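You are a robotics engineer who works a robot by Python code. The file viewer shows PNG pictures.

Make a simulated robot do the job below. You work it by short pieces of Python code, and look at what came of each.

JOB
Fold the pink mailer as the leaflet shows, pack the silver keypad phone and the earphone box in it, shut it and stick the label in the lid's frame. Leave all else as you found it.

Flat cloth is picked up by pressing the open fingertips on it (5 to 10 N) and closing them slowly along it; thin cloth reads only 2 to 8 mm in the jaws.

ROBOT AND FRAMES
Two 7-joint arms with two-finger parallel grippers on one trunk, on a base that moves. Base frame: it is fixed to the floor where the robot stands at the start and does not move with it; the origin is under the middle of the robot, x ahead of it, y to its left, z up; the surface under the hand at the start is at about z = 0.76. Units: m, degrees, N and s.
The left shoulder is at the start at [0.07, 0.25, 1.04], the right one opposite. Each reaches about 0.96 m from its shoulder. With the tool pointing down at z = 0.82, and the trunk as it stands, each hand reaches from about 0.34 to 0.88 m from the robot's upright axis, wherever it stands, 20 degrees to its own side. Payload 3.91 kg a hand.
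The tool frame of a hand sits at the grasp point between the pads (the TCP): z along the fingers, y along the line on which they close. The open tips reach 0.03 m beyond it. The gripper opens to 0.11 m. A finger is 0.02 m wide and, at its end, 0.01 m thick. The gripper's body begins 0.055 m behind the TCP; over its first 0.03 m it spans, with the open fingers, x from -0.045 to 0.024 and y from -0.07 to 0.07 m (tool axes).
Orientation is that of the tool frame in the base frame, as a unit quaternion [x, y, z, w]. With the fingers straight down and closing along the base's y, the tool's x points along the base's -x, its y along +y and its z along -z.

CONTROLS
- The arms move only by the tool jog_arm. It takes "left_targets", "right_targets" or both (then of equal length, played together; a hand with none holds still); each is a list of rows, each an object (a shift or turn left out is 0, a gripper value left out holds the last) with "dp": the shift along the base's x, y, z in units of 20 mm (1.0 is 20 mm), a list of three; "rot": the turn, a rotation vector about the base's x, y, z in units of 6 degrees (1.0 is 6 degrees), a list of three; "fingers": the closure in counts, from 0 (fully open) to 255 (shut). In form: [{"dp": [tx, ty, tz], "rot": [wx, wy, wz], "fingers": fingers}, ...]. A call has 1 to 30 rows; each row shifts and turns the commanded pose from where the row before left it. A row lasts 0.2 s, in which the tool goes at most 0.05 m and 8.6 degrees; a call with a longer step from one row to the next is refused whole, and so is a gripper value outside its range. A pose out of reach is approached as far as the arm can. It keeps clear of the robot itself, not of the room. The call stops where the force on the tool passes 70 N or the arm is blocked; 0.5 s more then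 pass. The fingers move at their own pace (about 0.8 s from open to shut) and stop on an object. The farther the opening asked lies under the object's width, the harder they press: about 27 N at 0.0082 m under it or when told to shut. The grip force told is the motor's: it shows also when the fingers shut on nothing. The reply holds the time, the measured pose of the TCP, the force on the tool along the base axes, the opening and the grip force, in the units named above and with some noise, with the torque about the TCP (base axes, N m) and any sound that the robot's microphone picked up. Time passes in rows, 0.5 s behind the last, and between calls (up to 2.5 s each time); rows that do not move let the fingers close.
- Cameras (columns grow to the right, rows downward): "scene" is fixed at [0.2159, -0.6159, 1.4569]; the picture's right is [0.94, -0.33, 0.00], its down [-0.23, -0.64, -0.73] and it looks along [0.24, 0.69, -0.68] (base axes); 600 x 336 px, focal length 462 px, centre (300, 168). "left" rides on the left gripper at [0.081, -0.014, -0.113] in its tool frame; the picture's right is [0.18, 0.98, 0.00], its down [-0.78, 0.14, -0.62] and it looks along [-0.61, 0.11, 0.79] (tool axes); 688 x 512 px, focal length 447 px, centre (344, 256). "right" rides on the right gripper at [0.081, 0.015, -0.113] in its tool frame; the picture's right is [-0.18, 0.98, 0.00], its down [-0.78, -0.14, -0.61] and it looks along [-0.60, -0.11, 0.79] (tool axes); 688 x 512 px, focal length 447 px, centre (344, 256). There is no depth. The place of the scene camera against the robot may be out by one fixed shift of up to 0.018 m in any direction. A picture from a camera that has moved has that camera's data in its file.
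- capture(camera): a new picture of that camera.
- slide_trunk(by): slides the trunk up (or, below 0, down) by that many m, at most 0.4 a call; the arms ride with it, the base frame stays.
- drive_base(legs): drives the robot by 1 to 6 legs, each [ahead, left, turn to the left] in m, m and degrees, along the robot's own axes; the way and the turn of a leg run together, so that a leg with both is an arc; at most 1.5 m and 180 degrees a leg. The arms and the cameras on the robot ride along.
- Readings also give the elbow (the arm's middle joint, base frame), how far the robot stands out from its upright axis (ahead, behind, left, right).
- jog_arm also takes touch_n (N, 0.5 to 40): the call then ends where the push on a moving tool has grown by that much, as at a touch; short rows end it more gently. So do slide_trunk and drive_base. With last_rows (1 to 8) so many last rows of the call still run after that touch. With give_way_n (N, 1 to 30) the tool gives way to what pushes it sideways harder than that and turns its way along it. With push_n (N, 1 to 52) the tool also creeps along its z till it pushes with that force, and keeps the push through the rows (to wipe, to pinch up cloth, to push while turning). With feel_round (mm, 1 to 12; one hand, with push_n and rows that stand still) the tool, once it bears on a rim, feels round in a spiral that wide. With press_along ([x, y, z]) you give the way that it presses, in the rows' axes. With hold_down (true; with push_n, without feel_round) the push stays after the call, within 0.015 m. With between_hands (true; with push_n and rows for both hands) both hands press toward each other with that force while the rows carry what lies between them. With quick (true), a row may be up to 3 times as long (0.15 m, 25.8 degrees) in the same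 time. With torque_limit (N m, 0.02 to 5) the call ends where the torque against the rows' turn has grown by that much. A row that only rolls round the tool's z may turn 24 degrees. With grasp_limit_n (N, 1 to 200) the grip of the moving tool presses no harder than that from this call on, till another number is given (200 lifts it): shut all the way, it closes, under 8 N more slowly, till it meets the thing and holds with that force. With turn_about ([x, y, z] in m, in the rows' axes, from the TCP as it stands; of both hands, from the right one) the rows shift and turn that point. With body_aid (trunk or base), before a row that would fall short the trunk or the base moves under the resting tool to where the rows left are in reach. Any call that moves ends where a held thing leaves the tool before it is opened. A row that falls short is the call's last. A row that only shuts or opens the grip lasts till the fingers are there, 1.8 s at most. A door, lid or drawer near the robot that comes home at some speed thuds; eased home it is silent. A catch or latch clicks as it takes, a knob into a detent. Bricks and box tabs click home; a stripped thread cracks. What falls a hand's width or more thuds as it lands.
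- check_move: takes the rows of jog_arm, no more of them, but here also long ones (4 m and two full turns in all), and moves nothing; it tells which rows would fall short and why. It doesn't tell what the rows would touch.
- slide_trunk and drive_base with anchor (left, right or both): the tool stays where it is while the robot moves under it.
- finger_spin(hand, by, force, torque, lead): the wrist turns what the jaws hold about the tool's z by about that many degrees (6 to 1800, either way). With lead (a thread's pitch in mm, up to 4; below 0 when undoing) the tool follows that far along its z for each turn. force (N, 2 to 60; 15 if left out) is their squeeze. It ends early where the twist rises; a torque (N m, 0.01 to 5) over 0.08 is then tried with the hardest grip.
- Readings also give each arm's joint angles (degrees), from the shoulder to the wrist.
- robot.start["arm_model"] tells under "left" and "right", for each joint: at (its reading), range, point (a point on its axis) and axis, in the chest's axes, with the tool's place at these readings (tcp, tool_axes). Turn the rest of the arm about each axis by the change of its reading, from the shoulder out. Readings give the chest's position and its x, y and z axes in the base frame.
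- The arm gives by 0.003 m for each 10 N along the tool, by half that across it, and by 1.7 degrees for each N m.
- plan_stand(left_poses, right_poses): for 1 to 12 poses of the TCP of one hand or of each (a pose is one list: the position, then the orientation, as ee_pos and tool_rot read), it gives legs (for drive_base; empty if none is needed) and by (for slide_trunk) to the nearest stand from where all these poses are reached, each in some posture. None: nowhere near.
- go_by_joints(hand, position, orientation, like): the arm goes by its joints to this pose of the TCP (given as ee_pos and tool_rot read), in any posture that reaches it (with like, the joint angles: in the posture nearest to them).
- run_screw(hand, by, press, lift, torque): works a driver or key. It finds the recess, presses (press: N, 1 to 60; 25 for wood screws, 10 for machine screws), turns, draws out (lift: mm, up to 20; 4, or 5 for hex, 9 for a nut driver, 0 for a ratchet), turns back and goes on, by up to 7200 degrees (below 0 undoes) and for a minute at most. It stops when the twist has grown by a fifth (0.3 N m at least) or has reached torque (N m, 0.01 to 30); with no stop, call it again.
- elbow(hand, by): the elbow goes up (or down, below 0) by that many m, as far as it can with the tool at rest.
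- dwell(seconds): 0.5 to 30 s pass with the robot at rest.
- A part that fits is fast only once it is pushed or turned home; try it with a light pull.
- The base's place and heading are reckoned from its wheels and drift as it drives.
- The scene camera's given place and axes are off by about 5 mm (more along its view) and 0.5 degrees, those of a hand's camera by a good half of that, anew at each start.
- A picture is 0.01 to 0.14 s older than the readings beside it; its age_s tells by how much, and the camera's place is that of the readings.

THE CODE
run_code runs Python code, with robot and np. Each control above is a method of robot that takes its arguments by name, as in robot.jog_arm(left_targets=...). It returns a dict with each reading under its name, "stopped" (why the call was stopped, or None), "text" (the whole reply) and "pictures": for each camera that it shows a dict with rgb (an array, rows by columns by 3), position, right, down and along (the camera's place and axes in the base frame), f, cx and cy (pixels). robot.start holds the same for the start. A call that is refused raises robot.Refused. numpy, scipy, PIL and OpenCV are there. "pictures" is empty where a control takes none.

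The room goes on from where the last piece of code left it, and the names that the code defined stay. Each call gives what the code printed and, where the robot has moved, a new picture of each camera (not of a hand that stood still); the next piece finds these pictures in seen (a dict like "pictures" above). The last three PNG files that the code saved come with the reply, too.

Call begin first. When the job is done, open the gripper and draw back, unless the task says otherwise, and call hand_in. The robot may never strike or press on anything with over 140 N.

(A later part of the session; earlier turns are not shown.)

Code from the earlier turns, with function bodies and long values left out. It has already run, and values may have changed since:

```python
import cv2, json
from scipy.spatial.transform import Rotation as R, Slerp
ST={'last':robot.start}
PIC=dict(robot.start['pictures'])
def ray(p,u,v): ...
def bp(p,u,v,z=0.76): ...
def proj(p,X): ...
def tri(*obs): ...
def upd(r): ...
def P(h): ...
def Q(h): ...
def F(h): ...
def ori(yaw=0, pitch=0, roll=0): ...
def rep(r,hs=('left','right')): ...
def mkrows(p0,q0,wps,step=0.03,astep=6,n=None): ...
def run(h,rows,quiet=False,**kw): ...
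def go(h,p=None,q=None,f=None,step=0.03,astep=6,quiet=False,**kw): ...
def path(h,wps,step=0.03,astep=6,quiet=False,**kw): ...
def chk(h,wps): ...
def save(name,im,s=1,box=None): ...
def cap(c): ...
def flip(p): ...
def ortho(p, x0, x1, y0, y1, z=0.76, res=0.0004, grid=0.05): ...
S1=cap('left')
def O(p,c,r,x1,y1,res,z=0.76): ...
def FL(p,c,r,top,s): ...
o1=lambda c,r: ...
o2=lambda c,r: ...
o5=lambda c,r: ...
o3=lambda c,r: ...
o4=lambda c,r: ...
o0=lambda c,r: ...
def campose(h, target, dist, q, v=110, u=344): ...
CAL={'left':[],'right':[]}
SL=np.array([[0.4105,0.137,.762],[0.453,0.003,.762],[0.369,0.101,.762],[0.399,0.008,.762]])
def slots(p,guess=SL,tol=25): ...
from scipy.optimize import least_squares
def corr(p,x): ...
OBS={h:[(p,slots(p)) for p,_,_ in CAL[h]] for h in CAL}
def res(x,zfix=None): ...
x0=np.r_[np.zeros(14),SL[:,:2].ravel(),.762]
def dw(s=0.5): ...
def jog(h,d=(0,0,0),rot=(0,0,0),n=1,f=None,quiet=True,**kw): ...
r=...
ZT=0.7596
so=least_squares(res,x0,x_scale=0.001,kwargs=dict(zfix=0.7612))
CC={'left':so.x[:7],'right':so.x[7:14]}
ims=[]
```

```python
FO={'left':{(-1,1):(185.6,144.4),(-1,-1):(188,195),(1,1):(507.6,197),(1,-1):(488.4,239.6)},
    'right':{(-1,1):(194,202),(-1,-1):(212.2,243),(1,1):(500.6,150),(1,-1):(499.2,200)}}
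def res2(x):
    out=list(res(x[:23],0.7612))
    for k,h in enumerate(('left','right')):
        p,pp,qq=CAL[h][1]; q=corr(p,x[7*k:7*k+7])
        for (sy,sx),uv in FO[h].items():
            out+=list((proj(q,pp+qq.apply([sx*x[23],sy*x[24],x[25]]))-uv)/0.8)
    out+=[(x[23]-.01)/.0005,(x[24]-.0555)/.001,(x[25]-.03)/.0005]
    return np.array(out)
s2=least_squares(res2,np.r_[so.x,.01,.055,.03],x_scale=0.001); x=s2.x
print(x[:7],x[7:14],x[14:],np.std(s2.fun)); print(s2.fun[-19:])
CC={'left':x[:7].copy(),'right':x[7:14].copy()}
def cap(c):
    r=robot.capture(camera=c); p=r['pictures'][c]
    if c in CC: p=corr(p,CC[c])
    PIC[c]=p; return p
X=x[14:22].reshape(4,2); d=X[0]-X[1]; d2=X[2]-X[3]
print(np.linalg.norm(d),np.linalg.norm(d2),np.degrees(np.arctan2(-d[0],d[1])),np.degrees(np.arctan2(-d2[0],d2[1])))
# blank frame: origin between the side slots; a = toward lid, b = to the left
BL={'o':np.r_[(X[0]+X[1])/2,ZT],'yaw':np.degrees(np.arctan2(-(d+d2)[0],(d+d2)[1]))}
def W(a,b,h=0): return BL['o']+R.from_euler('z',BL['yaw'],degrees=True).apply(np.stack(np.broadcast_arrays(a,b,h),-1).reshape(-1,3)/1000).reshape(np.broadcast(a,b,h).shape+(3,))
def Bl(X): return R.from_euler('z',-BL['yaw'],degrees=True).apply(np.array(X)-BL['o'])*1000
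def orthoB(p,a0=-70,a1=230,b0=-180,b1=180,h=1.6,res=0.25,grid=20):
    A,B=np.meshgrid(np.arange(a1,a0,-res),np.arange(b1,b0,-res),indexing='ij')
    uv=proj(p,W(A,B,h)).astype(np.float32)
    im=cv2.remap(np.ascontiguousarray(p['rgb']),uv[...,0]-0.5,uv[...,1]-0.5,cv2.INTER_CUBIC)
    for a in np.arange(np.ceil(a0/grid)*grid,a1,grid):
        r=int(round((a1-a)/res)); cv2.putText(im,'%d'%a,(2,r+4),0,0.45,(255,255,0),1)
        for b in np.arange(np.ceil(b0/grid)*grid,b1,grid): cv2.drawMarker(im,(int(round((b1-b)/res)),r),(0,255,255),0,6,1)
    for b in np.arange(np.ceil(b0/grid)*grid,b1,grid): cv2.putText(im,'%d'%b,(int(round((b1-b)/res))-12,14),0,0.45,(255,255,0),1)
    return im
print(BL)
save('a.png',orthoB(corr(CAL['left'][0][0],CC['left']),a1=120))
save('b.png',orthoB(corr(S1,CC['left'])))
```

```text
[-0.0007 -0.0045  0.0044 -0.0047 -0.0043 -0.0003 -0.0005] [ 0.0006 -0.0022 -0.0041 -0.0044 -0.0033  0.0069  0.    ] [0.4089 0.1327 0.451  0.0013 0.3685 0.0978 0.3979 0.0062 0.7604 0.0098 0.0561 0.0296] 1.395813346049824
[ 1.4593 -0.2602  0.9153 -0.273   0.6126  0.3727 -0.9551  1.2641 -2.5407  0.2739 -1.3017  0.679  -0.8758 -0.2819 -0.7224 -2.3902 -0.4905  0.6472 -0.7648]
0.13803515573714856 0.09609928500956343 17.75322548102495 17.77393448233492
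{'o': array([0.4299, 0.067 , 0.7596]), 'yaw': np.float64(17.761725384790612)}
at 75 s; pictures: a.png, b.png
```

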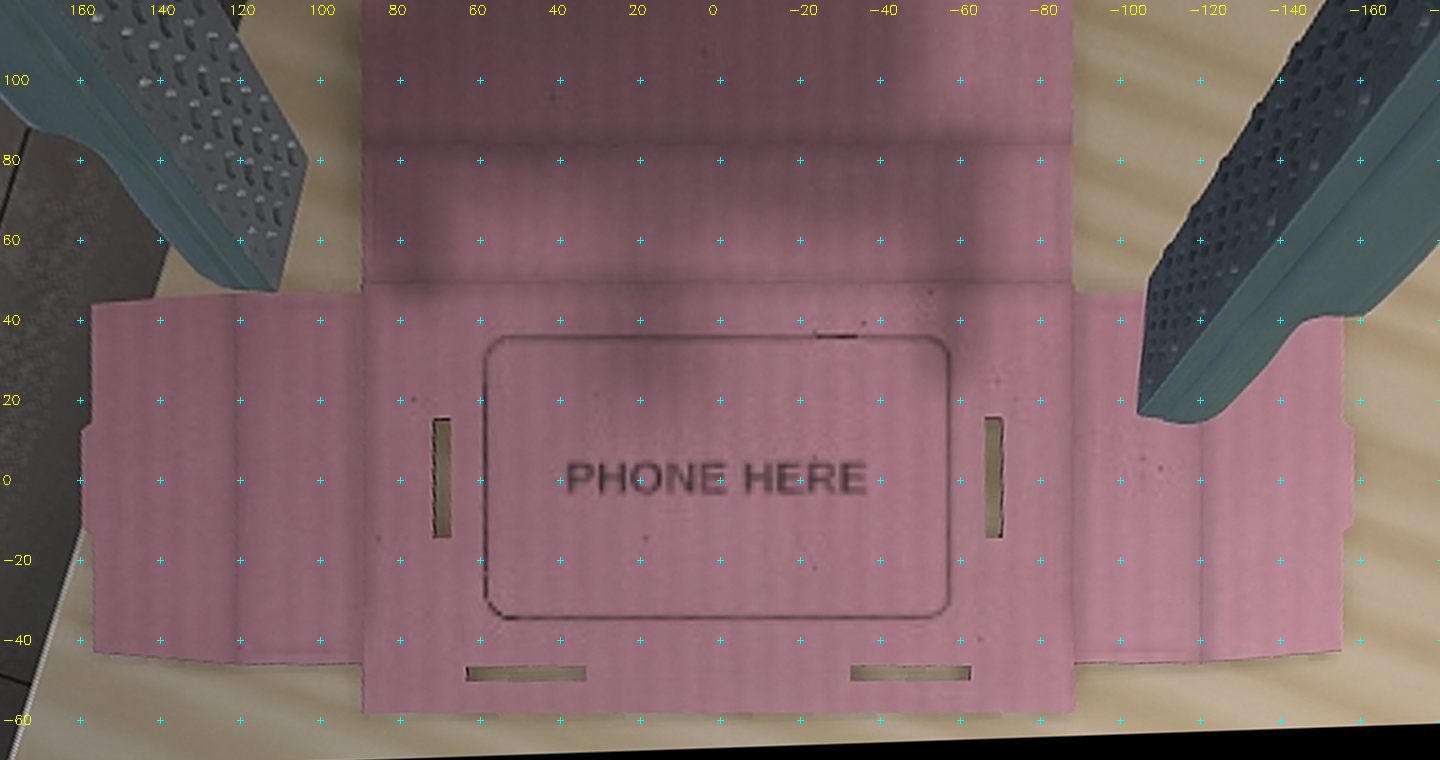

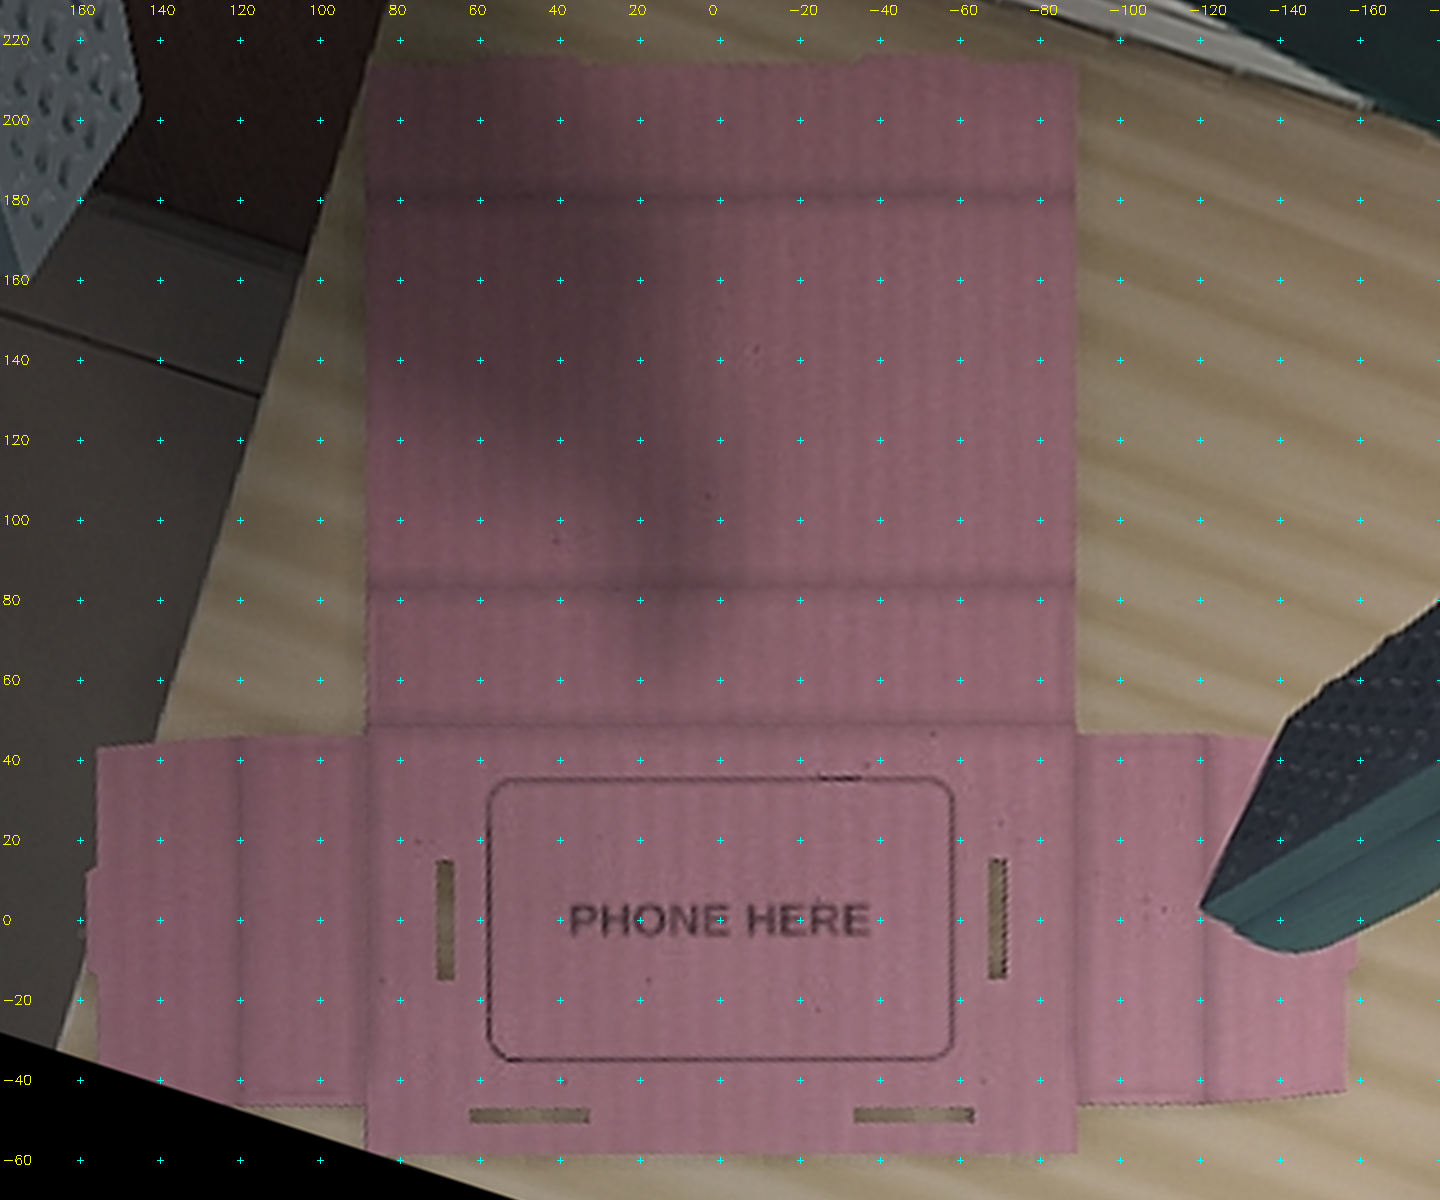

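```python
def tipp(X,q,off=(0,0,0.03)): return np.array(X)-q.apply(off)
Y=BL['yaw']
for yaw,pit in[(Y+90,35),(90,35),(75,35)]:
    q=ori(yaw,pit); p=tipp(W(0,-10,30),q,(0.01,0,0.03)); print(yaw,pit,p); chk('right',[([0.5,-0.08,0.9],None),(p,q)])
for yaw,pit in[(Y+90,0),(Y+90,20),(Y-90,0)]:
    q=ori(yaw,pit); p=tipp(W(0,-155,30),q); print('Rflap',yaw,pit,p); chk('right',[([0.5,-0.08,0.9],None),(p,q)])
for yaw,pit in[(Y-90,0),(Y-90,30),(Y-90,-20)]:
    q=ori(yaw,pit); p=tipp(W(0,155,20),q); print('L',yaw,pit,p); chk('left',[(p,q)])
```

```text
107.76172538479061 35 [0.4357 0.0489 0.8199]
right hand would fall short: row 2 (row 2: joint 7 at its end (1 is at the shoulder); short by 0.042 m and 29.0 degrees; another posture of the arm reaches the last pose; with body_aid the robot looks for a place from which the rows are in reach)
90 35 [0.433  0.0485 0.8199]
every row is in reach
75 35 [0.4307 0.0488 0.8199]
every row is in reach
Rflap 107.76172538479061 0 [ 0.4772 -0.0806  0.8196]
right hand would fall short: row 2 (row 2: joint 7 at its end (1 is at the shoulder); short by 0.025 m and 32.0 degrees; another posture of the arm reaches the last pose; with body_aid the robot looks for a place from which the rows are in reach)
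Rflap 107.76172538479061 20 [ 0.4804 -0.0904  0.8178]
right hand would fall short: row 2 (row 2: joint 7 at its end (1 is at the shoulder); short by 0.029 m and 38.0 degrees; another posture of the arm reaches the last pose; with body_aid the robot looks for a place from which the rows are in reach)
Rflap -72.23827461520939 0 [ 0.4772 -0.0806  0.8196]
every row is in reach
L -72.23827461520939 0 [0.3827 0.2146 0.8096]
every row is in reach
L -72.23827461520939 30 [0.3781 0.2289 0.8056]
every row is in reach
L -72.23827461520939 -20 [0.3858 0.2048 0.8078]
every row is in reach
at 75 s; pictures: scene
```

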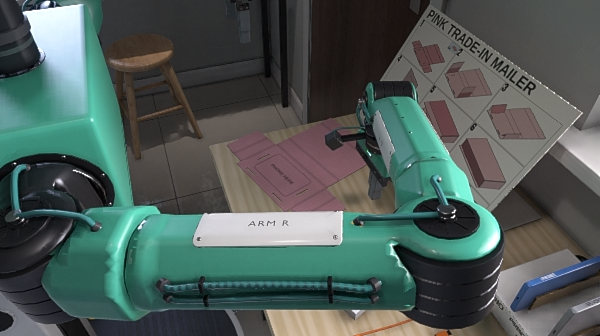

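```python
path('right',[([0.52,-0.1,0.95],None),([0.45,-0.25,1.10],ori(30,0))])
J=np.array(ST['right_joint angles']); print(J)
like=J.copy(); like[4]+=180; like[5]*=-1; like[6]+=180
try:
    r=upd(robot.go_by_joints(hand='right',position=[0.45,-0.25,1.10],orientation=[float(a) for a in ori(30,0).as_quat()],like=[float(a) for a in like])); print(r['text'])
except robot.Refused as e: print(e)
```

```text
t=77.6 stop=None
 r p=[ 0.4513 -0.2472  1.1002] z=[ 0.001  0.004 -1.   ] F=[-0.3, -0.4, -0.3] T=[0.02, -0.01, 0.04] w=0.0001 g=13.0
[ 120.    53.7  -85.8  114.4  -61.2  107.3 -144. ]
t: 82.8
left_ee_pos: [0.4198, 0.3315, 0.9979]
left_tool_rot: [-0.002, 1.0, 0.0, -0.004]
left_contact_force: [0.3, 0.7, 0.0]
left_torque: [0.02, 0.02, 0.0]
left_width: 0.11
left_gripper_force: 0.1
left_joint angles: [126.3, 70.5, -104.8, 125.8, 111.2, -99.0, 55.7]
left_elbow: [0.1958, 0.6207, 1.1256]
right_ee_pos: [0.4503, -0.2502, 1.1005]
right_tool_rot: [-0.259, 0.966, 0.001, -0.002]
right_contact_force: [-0.7, 1.1, -0.2]
right_torque: [-0.03, 0.02, 0.01]
right_width: 0.0001
right_gripper_force: 13.5
right_joint angles: [118.3, 53.8, -83.4, 114.2, 118.6, -108.8, 36.2]
right_elbow: [0.2919, -0.5591, 1.1636]
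trunk travel left (down, up): [-0.476, 0.464]
robot x, y, heading: [-0.0005, -0.0019, 0.2]
stands out: [0.503, 0.29, 0.697, 0.635]
chest position: [0.0035, 0.0006, 1.0406]
chest axes: [[1.0, 0.0, -0.003], [0.0, 1.0, -0.0004], [0.003, 0.0004, 1.0]]
at 83 s; pictures: scene, right
```

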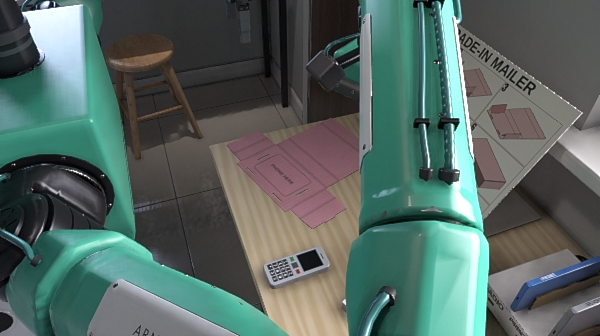

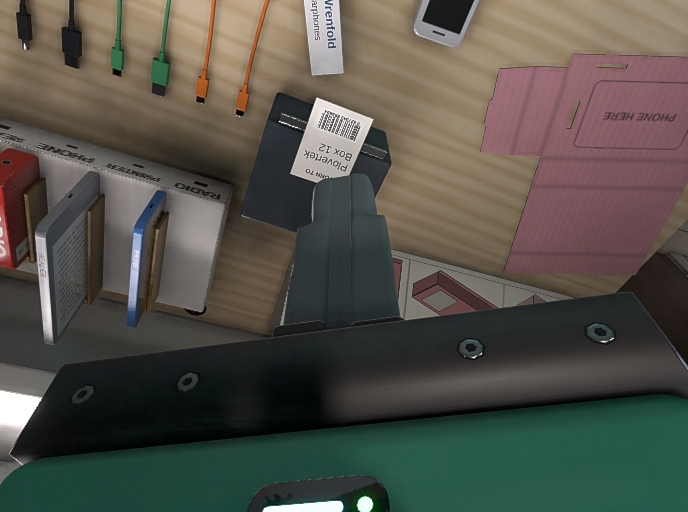

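```python
def cnt(w): return int(round(255*(1-w/110)))
def goP(h,p=None,q=None,f=None,tol=0.0006,quiet=False,**kw):
    p=P(h) if p is None else np.array(p); q=Q(h) if q is None else q
    r=go(h,p,q,f,quiet=True,**kw)
    if r['stopped']: return r
    for i in range(2):
        r=dw(0.5); e=np.linalg.norm(p-P(h)); ea=(q*Q(h).inv()).magnitude()*57.3
        if (e<tol and ea<0.35) or e>0.012: break
        r=go(h,p,q,quiet=True)
    if not quiet: rep(r,(h,)); print('   err mm',np.round((P(h)-p)*1000,1),'tipB',np.round(tipB(h),1))
    return r
def tipB(h,off=(0,0,0.03)): return Bl(P(h)+Q(h).apply(off))
def MF(h): return np.array(ST['last'].get(h+'_mean force',ST[h+'_contact_force']))
qh=ori(Y+90,30)
chk('right',[([0.46,-0.08,0.95],qh),(tipp(W(0,-15,12),qh,(0.01,0,0.03)),qh)])
path('right',[([0.46,-0.08,0.95],qh,cnt(45))])
goP('right',tipp(W(0,-15,10),qh,(0.01,0,0.03)),qh)
r=jog('right',(0,0,-0.014),n=7,touch_n=3); print(tipB('right',(0.01,0,0.03)))
r=jog('right',n=6,push_n=15,press_along=[0,0,-1],hold_down=True); print(r['text']); print(tipB('right',(0.01,0,0.03)))
ql=ori(Y-90,0)
go('left',tipp(W(0,158,90),ql),ql)
```

```text
every row is in reach
t=86.1 stop=None
 r p=[ 0.4609 -0.0783  0.9484] z=[-0.153  0.482 -0.863] F=[-0.5, -0.3, 0.3] T=[0.0, -0.01, 0.01] w=0.0454 g=0.1
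t=89.9 stop=None
 r p=[0.4353 0.0461 0.7997] z=[-0.15   0.476 -0.867] F=[0.8, 0.5, 0.5] T=[-0.03, -0.02, 0.01] w=0.0454 g=0.0
   err mm [-1.2 -0.6 -0.9] tipB [-1.2 -6.6 14.1]
t=91.6 stop=stopped in row 6 (right hand): the force on the tool changed by as much as was asked; the commanded pose now lies on the row's line, as far along as the tool got
 r p=[0.4351 0.0461 0.793 ] z=[-0.15   0.476 -0.867] F=[0.1, 0.2, 0.2] T=[0.01, 0.01, 0.03] w=0.0454 g=0.1
[ -1.411  -15.1774   2.4094]
t: 93.0
left_ee_pos: [0.4184, 0.3318, 0.9982]
left_tool_rot: [-0.003, 1.0, 0.0, -0.004]
left_contact_force: [-0.4, 0.0, -0.8]
left_mean force: [0.26, 0.1, 0.07]
left_torque: [0.02, -0.01, 0.04]
left_width: 0.11
left_gripper_force: 0.1
left_joint angles: [126.4, 70.4, -105.0, 125.7, 111.3, -99.0, 55.6]
left_elbow: [0.195, 0.6223, 1.1258]
right_ee_pos: [0.435, 0.046, 0.7925]
right_tool_rot: [0.78, -0.569, -0.21, -0.154]
right_contact_force: [-2.7, 0.1, 16.1]
right_mean force: [-1.45, -0.31, 13.77]
right_still pressing with: 15
right_torque: [0.06, 0.12, 0.01]
right_width: 0.0454
right_gripper_force: 0.1
right_joint angles: [77.5, 27.1, -89.3, 114.7, 89.0, -61.8, -23.0]
right_elbow: [0.4251, -0.4152, 0.9639]
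right joints allow a turn about the tool's z of: [190.0, -140.0]
trunk travel left (down, up): [-0.475, 0.465]
robot x, y, heading: [-0.0005, -0.0019, 0.2]
stands out: [0.513, 0.29, 0.698, 0.477]
chest position: [0.003, 0.0015, 1.041]
chest axes: [[1.0, 0.0, -0.0021], [0.0, 1.0, -0.0009], [0.0021, 0.0009, 1.0]]
[ -1.5539 -15.0913   1.9404]
t=96.6 stop=None
 l p=[0.3854 0.2174 0.8822] z=[ 0.004  0.005 -1.   ] F=[-0.1, -0.7, 0.1] T=[-0.02, 0.01, 0.04] w=0.1100 g=0.1
at 97 s; pictures: scene, right, left
```

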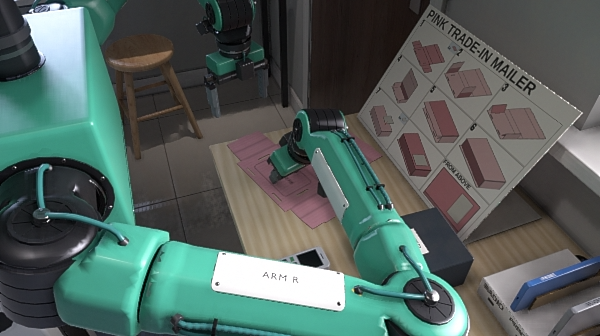

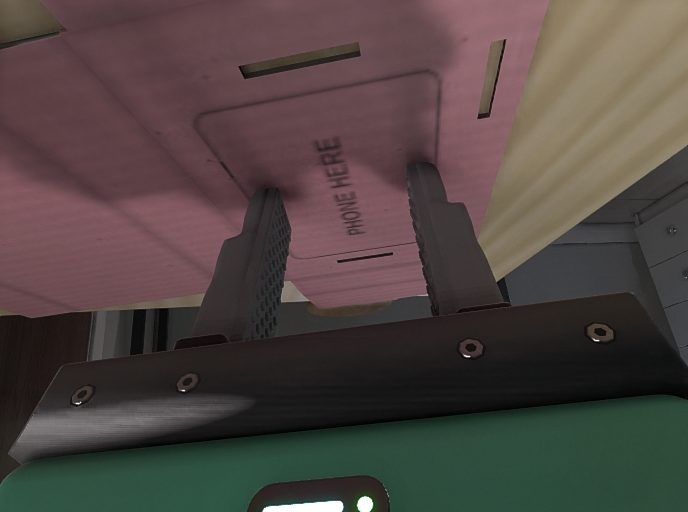

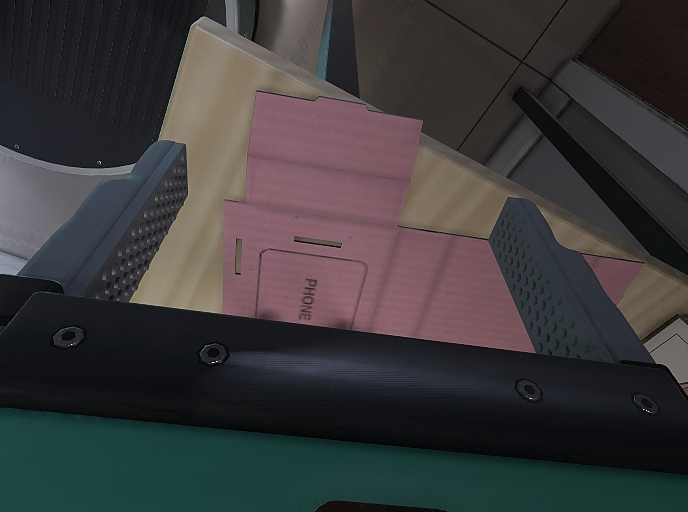

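```python
goP('left',tipp(W(0,155,8),ql),ql)
r=jog('left',(0,0,-0.012),n=8,touch_n=2.5); print(tipB('left'))
jog('left',(0,0,0.0003)); dw(); print(tipB('left'),MF('left'))
r=jog('left',f=cnt(98),n=2)
r=jog('left',f=255,n=1,grasp_limit_n=6); r=dw(1); rep(r); print(tipB('left'))
```

```text
t=99.8 stop=None
 l p=[0.3847 0.2157 0.7966] z=[-0.006 -0.001 -1.   ] F=[0.5, -0.5, -0.4] T=[0.0, 0.02, -0.02] w=0.1100 g=0.0
   err mm [ 2.   1.1 -1. ] tipB [  2.1 155.4   7. ]
t=101.6 stop=stopped in row 7 (left hand): the force on the tool changed by as much as was asked; the commanded pose now lies on the row's line, as far along as the tool got
 l p=[0.3856 0.2178 0.7897] z=[-0.006 -0.001 -1.   ] F=[-0.2, -0.7, 0.3] T=[0.02, 0.0, 0.01] w=0.1100 g=0.1
[  3.6031 157.1734   0.1005]
[  2.0756 157.9777   0.7005] [0.14 0.08 0.05]
t=105.7 stop=None
 l p=[0.3838 0.2164 0.7906] z=[ 0.  0. -1.] F=[-1.1, 1.5, 0.2] T=[0.05, 0.04, -0.04] w=0.0871 g=6.1
 r p=[0.4352 0.046  0.7925] z=[-0.152  0.479 -0.864] F=[-0.8, -0.3, 16.4] T=[0.07, 0.1, -0.01] w=0.0450 g=0.0
[  1.6295 156.3631   1.    ]
at 106 s; pictures: scene, left
```

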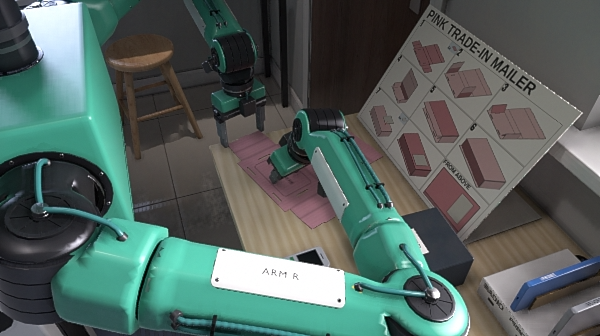

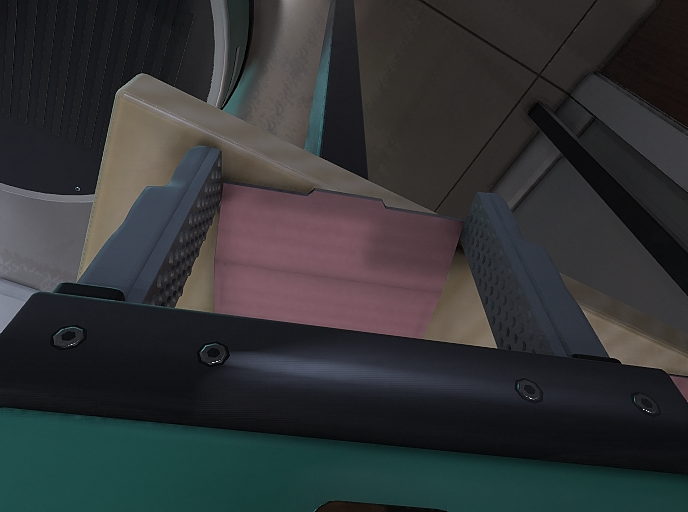

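```python
def dirB(a,b,h): return R.from_euler('z',BL['yaw'],degrees=True).apply([a,b,h])
def chain(t1,t2,r,side=1):
    t1=np.radians(t1); ph=t1+np.radians(t2)
    return side*(88.5+32*np.cos(t1)+r*np.cos(ph)), 1.0+32*np.sin(t1)+r*np.sin(ph)
jog('left',(0,0,-0.001)); dw(); print(tipB('left'),MF('left'),ST['left_width'])
PV=(-0.009,0,0.029)
pv=tipB('left',PV); print(pv); r0=pv[1]-120.5; a0=pv[0]
def wp(t1,t2,pit):
    b,h=chain(t1,t2,r0); q=ori(Y-90,pit); return (tipp(W(a0,b,h),q,PV),q)
r=path('left',[wp(2*k,4*k,-4*k) for k in range(1,6)],step=0.004)
r=dw(); rep(r); print(tipB('left',PV),MF('left'))
```

```text
[  1.5762 156.4715   0.9001] [-2.21 -1.06  1.02] 0.0871
[  1.5628 147.4711   1.8962]
t=108.6 stop=stopped in row 8 (left hand): the held thing left the tool; the commanded pose is now the measured one
 l p=[0.3862 0.2084 0.8015] z=[-0.058  0.204 -0.977] F=[0.3, -0.4, -0.9] T=[0.04, 0.01, -0.01] w=0.0786 g=0.2
t=109.5 stop=None
 l p=[0.3871 0.2107 0.8029] z=[-0.059  0.203 -0.977] F=[0.4, -0.7, -0.4] T=[0.03, -0.02, 0.03] w=0.0639 g=0.0
 r p=[0.4354 0.0459 0.7925] z=[-0.156  0.478 -0.864] F=[0.0, -0.1, 16.6] T=[0.11, 0.04, -0.14] w=0.0450 g=0.1
[  3.2277 147.2546  13.0541] [ 0.2   0.03 -0.04]
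at 110 s; pictures: scene, left
```

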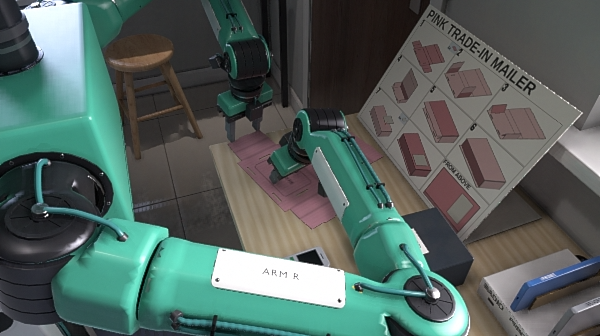

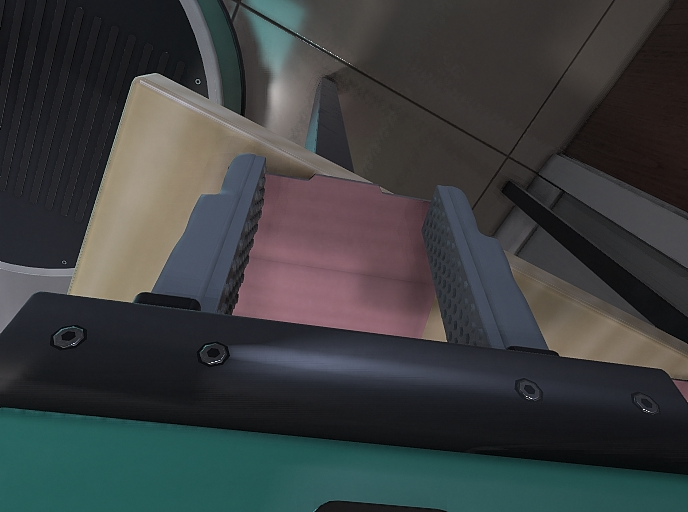

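```python
jog('left',f=0,n=1,grasp_limit_n=200)
go('left',tipp(W(0,175,70),ql),ori(Y-90,10))
pr=cap('right'); save('a.png',flip(pr),3,(150,150,550,330))
pl=cap('left'); save('b.png',orthoB(pl,a0=-90,a1=110,b0=20,b1=220,res=0.2))
```

```text
t=114.8 stop=None
 l p=[0.376  0.2328 0.8577] z=[ 0.054 -0.163 -0.985] F=[0.5, -0.1, 0.5] T=[0.01, -0.01, -0.01] w=0.1093 g=0.1
at 115 s; pictures: scene, left, a.png, b.png
```

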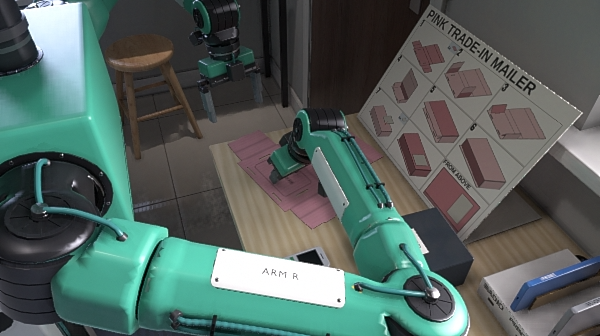

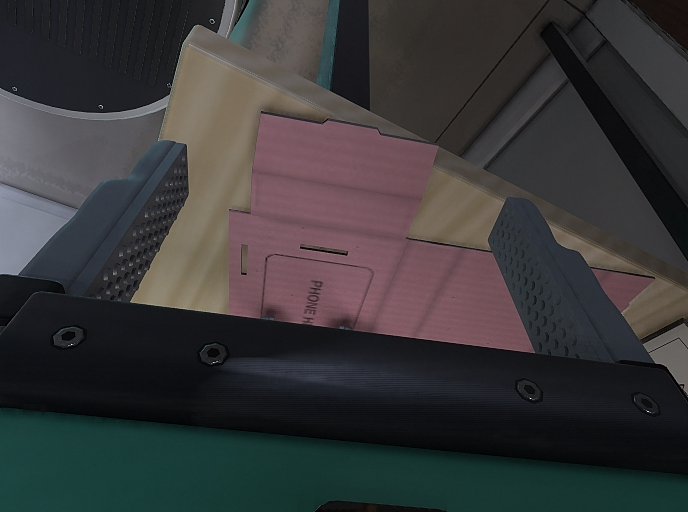

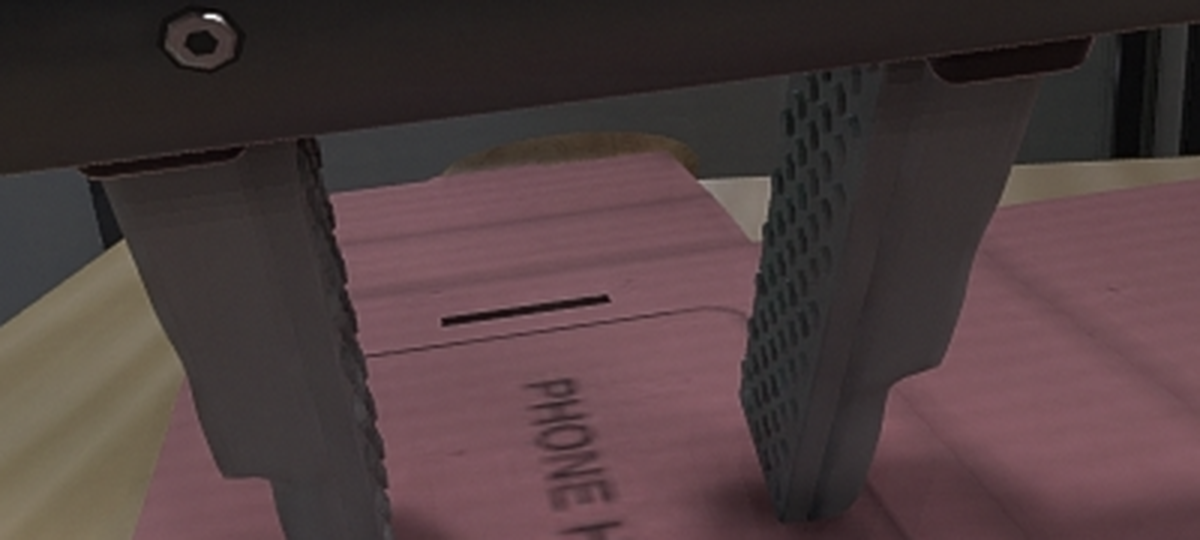

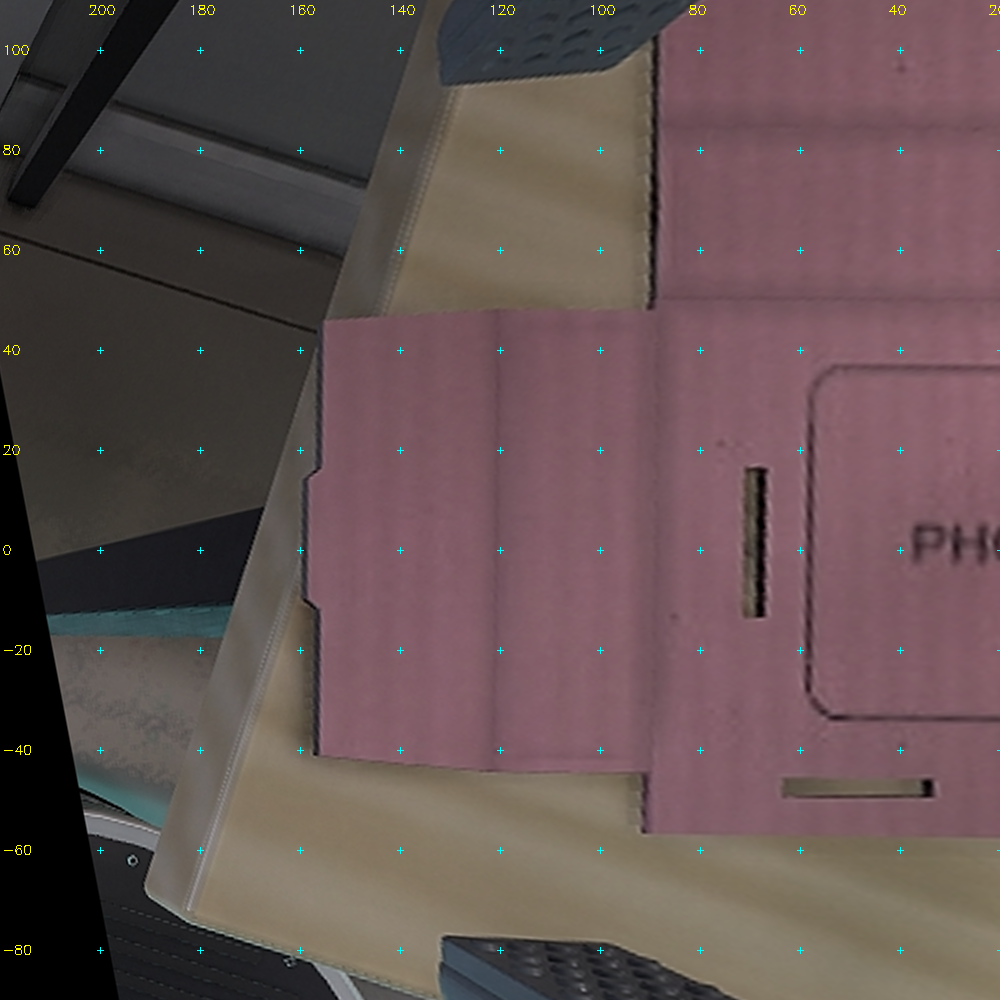

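```python
UC=(-0.01,0,0.03)
q45=ori(Y-90,45)
def wl(a,b,h,q,off=UC): return (tipp(W(a,b,h),q,off),q)
wps=[wl(40,185,30,q45),wl(40,175,-10,q45)]
chk('left',wps+[wl(40,150,-10,q45),wl(20,88,60,q45)])
path('left',[wps[0]+(255,),wps[1]],step=0.02)
goP('left',*wl(40,151,-10,q45),step=0.006,touch_n=4); print(tipB('left',UC))
save('a.png',cap('left'))
arc=lambda t,rho=61:(88.5+rho*np.cos(np.radians(t)),rho*np.sin(np.radians(t)))
r=path('left',[wl(40,*arc(t),q45) for t in (0,10,20,30,40,50)],step=0.004)
r=dw(1); rep(r); print(tipB('left',UC),MF('left'))
pr=cap('right'); save('b.png',flip(pr),3,(150,150,550,330))
```

```text
every row is in reach
t=117.1 stop=None
 l p=[0.4071 0.2744 0.7658] z=[ 0.215 -0.678 -0.703] F=[-0.7, 0.4, -0.4] T=[0.01, 0.0, -0.02] w=0.0002 g=20.9
t=120.7 stop=None
 l p=[0.4143 0.2496 0.7639] z=[ 0.215 -0.668 -0.713] F=[0.1, -0.8, -0.3] T=[0.03, 0.02, -0.01] w=0.0002 g=21.2
   err mm [ 1.  -0.3  0.2] tipB [ 40.8 157.6 -17.1]
[ 40.7946 150.5057 -10.0673]
t=124.7 stop=None
 l p=[0.4196 0.2285 0.8197] z=[ 0.213 -0.674 -0.707] F=[-0.3, 0.8, 0.5] T=[-0.02, 0.0, -0.01] w=0.0002 g=21.2
t=125.7 stop=None
 l p=[0.4196 0.2288 0.8195] z=[ 0.213 -0.674 -0.707] F=[-0.3, 0.1, -0.3] T=[0.01, 0.03, -0.01] w=0.0002 g=20.9
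 r p=[0.4355 0.0458 0.7925] z=[-0.154  0.481 -0.863] F=[-0.2, -1.6, 14.4] T=[0.09, 0.12, -0.02] w=0.0450 g=0.1
[ 39.4561 128.9709  45.7495] [-0.33  0.21 -0.39]
at 126 s; pictures: scene, left, a.png, b.png
```

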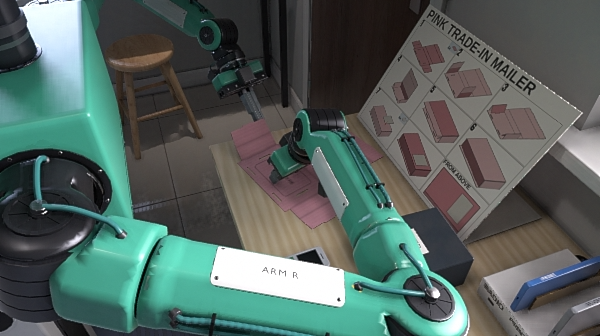

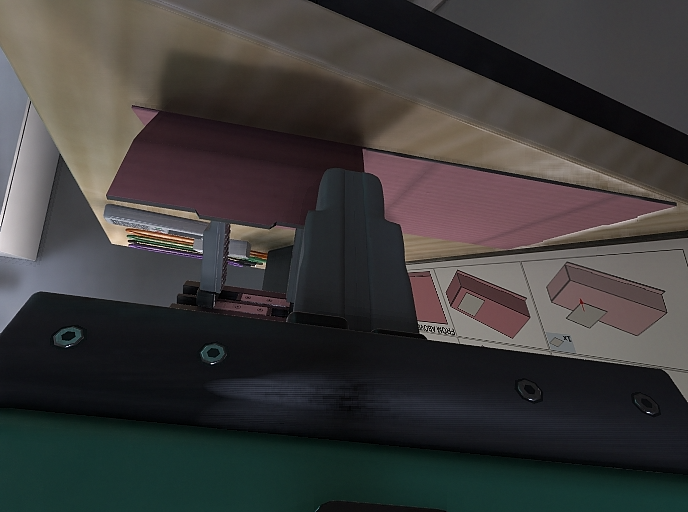

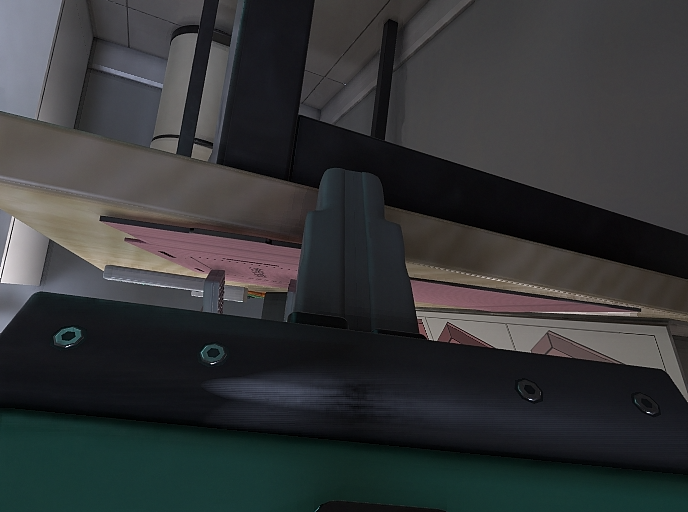

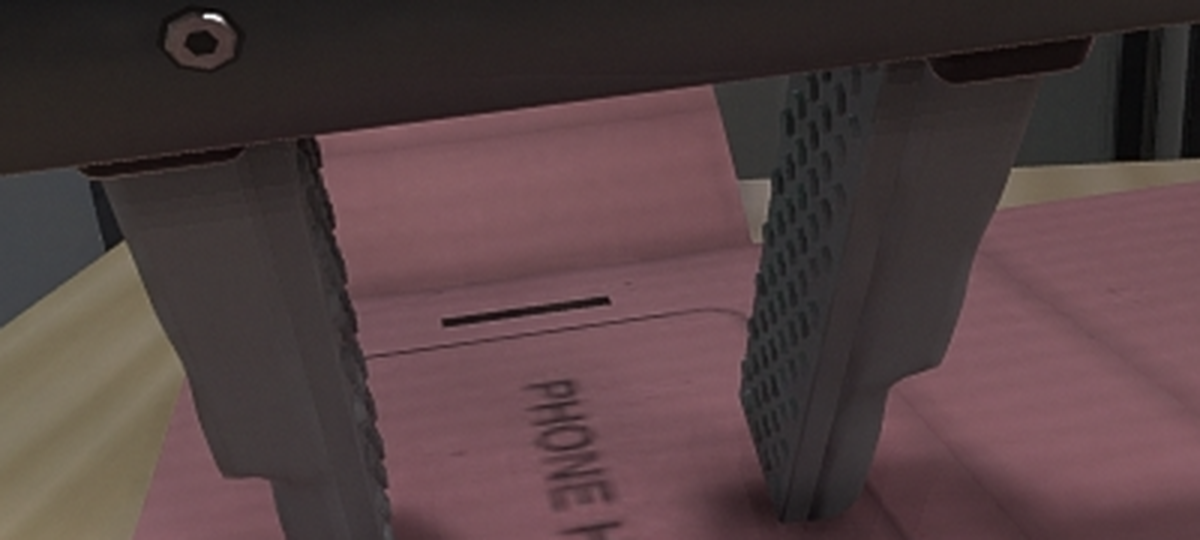

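```python
def sidepts(t1,t2,side):
    t1=np.radians(t1); ph=t1+np.radians(t2)
    c1=np.array([88.5,1.0]); c2=c1+32*np.array([np.cos(t1),np.sin(t1)]); d=np.array([np.cos(ph),np.sin(ph)])
    e=c2+35.5*d; t=c2+38.5*d
    f=lambda a,p:[a,side*p[0],p[1]]
    return [[f(-46.5,c1),f(-46.5,c2),f(46.5,c2),f(46.5,c1)],[f(-46.5,c2),f(-43.5,e),f(-14,e),f(-12,t),f(12,t),f(14,e),f(43.5,e),f(46.5,c2)]]
def lidpts(tA,tB,tC):
    p=[np.array([49,1.0])]; ang=np.radians(np.cumsum([tA,tB,tC]))
    for L,t in zip((35,97.5,32.5),ang): p.append(p[-1]+L*np.array([np.cos(t),np.sin(t)]))
    return [[[p[i][0],88.5,p[i][1]],[p[i+1][0],88.5,p[i+1][1]],[p[i+1][0],-88.5,p[i+1][1]],[p[i][0],-88.5,p[i][1]]] for i in range(3)]
def rect(a0,a1,b0,b1,h=1.8): return [[a0,b0,h],[a0,b1,h],[a1,b1,h],[a1,b0,h]]
BASE=[rect(-58,49,-88.5,88.5),rect(-15,15,66.7,71.3),rect(-15,15,-71.3,-66.7),rect(-50.6,-46.8,33,63),rect(-50.6,-46.8,-63,-33)]
def over(p,polys,s=2,box=None,fl=True,col=(0,255,0)):
    im=cv2.resize(p['rgb'],None,fx=s,fy=s,interpolation=cv2.INTER_CUBIC)
    for poly in polys:
        A=np.array(poly,float); X=W(A[:,0],A[:,1],A[:,2])
        if ((X-p['position'])@p['along']).min()<0.01: continue
        cv2.polylines(im,[np.round(proj(p,X)*s).astype(np.int32)],True,col,1,cv2.LINE_AA)
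    if box: im=im[int(box[1]*s):int(box[3]*s),int(box[0]*s):int(box[2]*s)]
    return np.ascontiguousarray(im[::-1,::-1] if fl else im)
def fitside(obs,side,x0=(60,20)):
    # obs: (pic,name,u,v); names: c2n,c2f,en,ef
    idx={'c2n':(0,1),'c2f':(0,2),'en':(1,1),'ef':(1,6)}
    def f(x):
        S=sidepts(x[0],x[1],side); return np.concatenate([proj(p,W(*S[idx[n][0]][idx[n][1]]))-[u,v] for p,n,u,v in obs])
    s=least_squares(f,x0); return s.x,s.fun
pl=cap('left'); print(fitside([(pl,'en',107,197),(pl,'c2n',136,138)],1))
r=path('left',[wl(a,*arc(t,rho),ori(Y-90,pt)) for a,t,rho,pt in ((38,60,60,45),(36,70,59,42),(34,80,58,39),(32,90,57,36),(30,100,56,33),(30,110,56,30))],step=0.004)
r=dw(1); rep(r); print(tipB('left',UC),MF('left'))
sc=cap('scene'); save('a.png',over(sc,BASE+sidepts(0,0,-1),6,(200,90,400,240),False))
```

```text
(array([41.2154, 13.0845]), array([-4.9268,  1.4063, -5.4337, -0.3095]))
t=130.1 stop=None
 l p=[0.4294 0.1645 0.8317] z=[ 0.157 -0.481 -0.863] F=[-0.4, 0.3, 0.2] T=[0.03, 0.0, -0.02] w=0.0002 g=20.9
t=131.1 stop=None
 l p=[0.4295 0.1644 0.8318] z=[ 0.156 -0.481 -0.863] F=[0.3, 0.1, -0.2] T=[-0.02, 0.04, -0.01] w=0.0002 g=21.1
 r p=[0.4356 0.0459 0.7925] z=[-0.156  0.482 -0.862] F=[0.4, -0.5, 13.7] T=[0.06, 0.05, 0.01] w=0.0452 g=0.1
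[29.4004 69.1022 51.3764] [-0.26  0.35 -0.15]
at 131 s; pictures: scene, left, a.png
```

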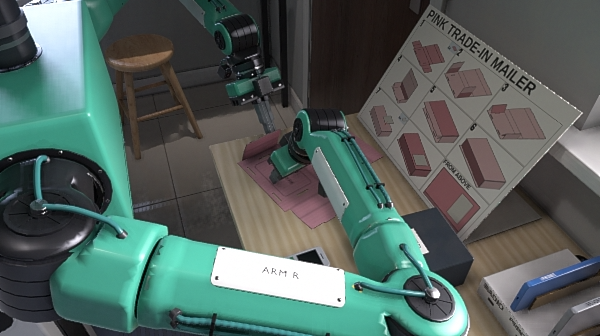

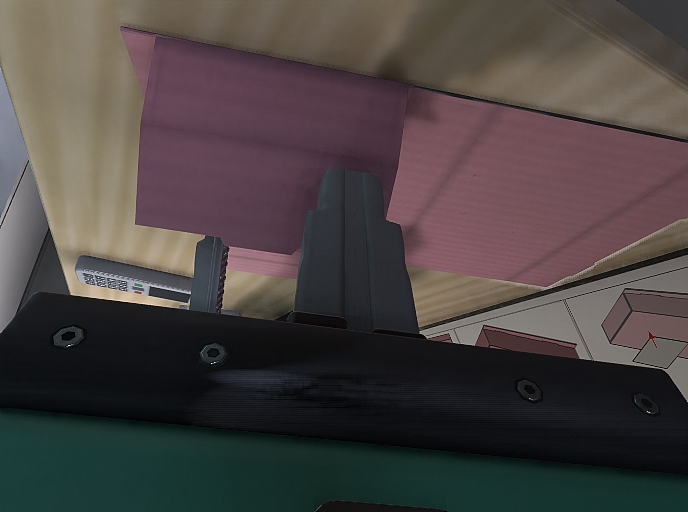

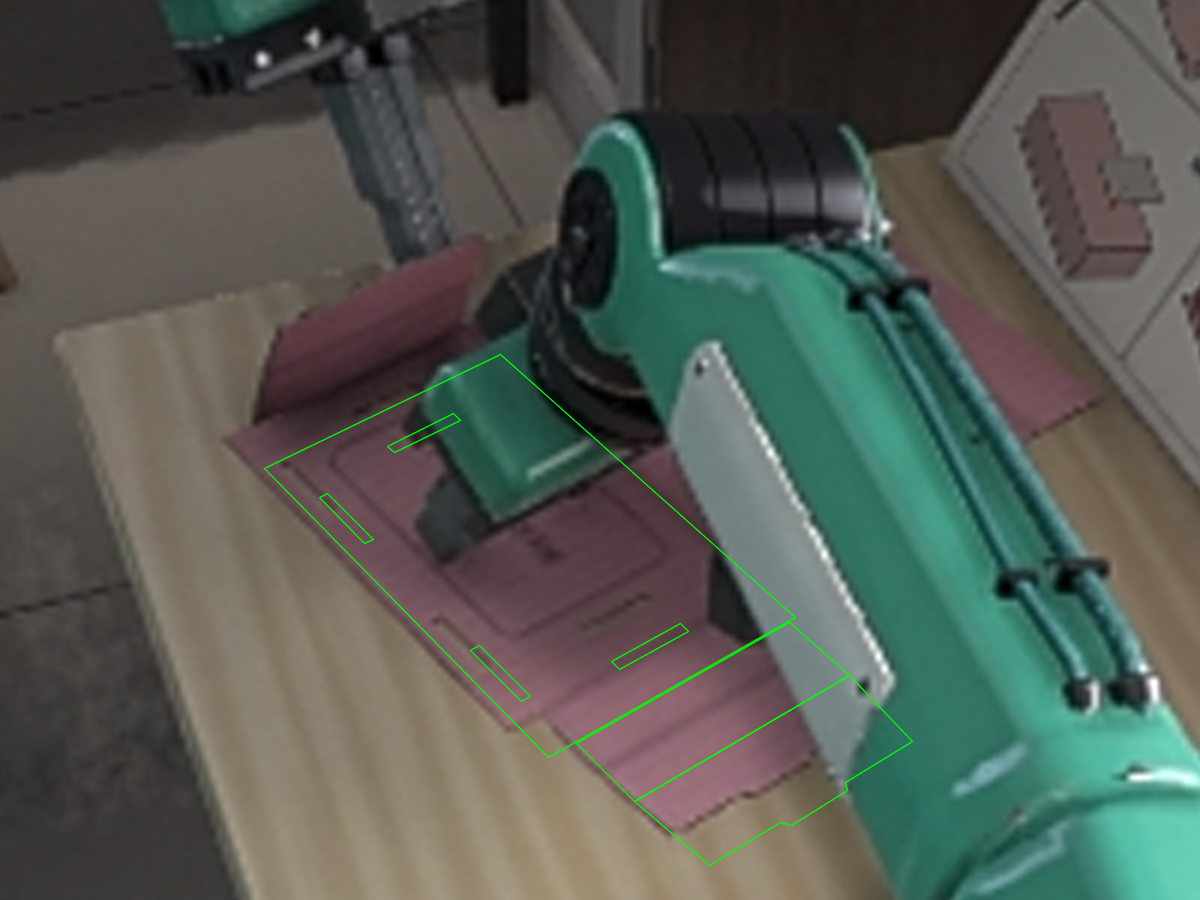

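```python
s0=robot.start['pictures']['scene']
SP=[((-43.5,156),(683,436)),((43.5,156),(778,393)),((-43.5,-156),(938,686)),((43.5,-156),(1038,628)),((-58,88.5),(712,490)),((-58,-88.5),(855,636)),((214,-88.5),(1150,466)),((214,88.5),(985,360))]
f=lambda x: np.r_[np.concatenate([(proj(corr(s0,x),W(a,b,1.8))-np.array(uv)/3)/0.5 for (a,b),uv in SP]),x[:3]/0.012,x[3:]/0.008]
ss=least_squares(f,np.zeros(6),x_scale=0.001); print(ss.x,ss.fun); CC['scene']=ss.x
pl=cap('left'); print(fitside([(pl,'en',136,223),(pl,'c2n',141,123)],1))
r=path('left',[wl(30,100,60,ori(Y-90,30)),wl(20,150,60,ori(Y-90,25))],step=0.006)
r=dw(1)
pl=cap('left'); save('b.png',over(pl,BASE+sidepts(60,10,1)))
sc=cap('scene'); save('a.png',over(sc,BASE+sidepts(60,10,1),6,(200,90,400,240),False))
```

```text
[-0.0015  0.0071  0.0014 -0.0024  0.0151  0.0044] [-0.9864  0.6456 -1.7763  0.7595 -0.65    0.6547  0.0721 -1.8676  0.4048  1.1275  0.6115 -0.9253 -2.4498  2.1247  5.1072 -2.3993 -0.1283  0.5957  0.1186
 -0.3005  1.8902  0.5531]
(array([104.867,  19.088]), array([ 1.4971,  3.5022, -5.692 ,  2.2499]))
t=134.5 stop=None
 l p=[0.3965 0.2362 0.8433] z=[ 0.126 -0.404 -0.906] F=[0.7, 0.2, -1.0] T=[0.0, 0.01, -0.01] w=0.0002 g=21.4
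at 136 s; pictures: scene, left, b.png, a.png
```

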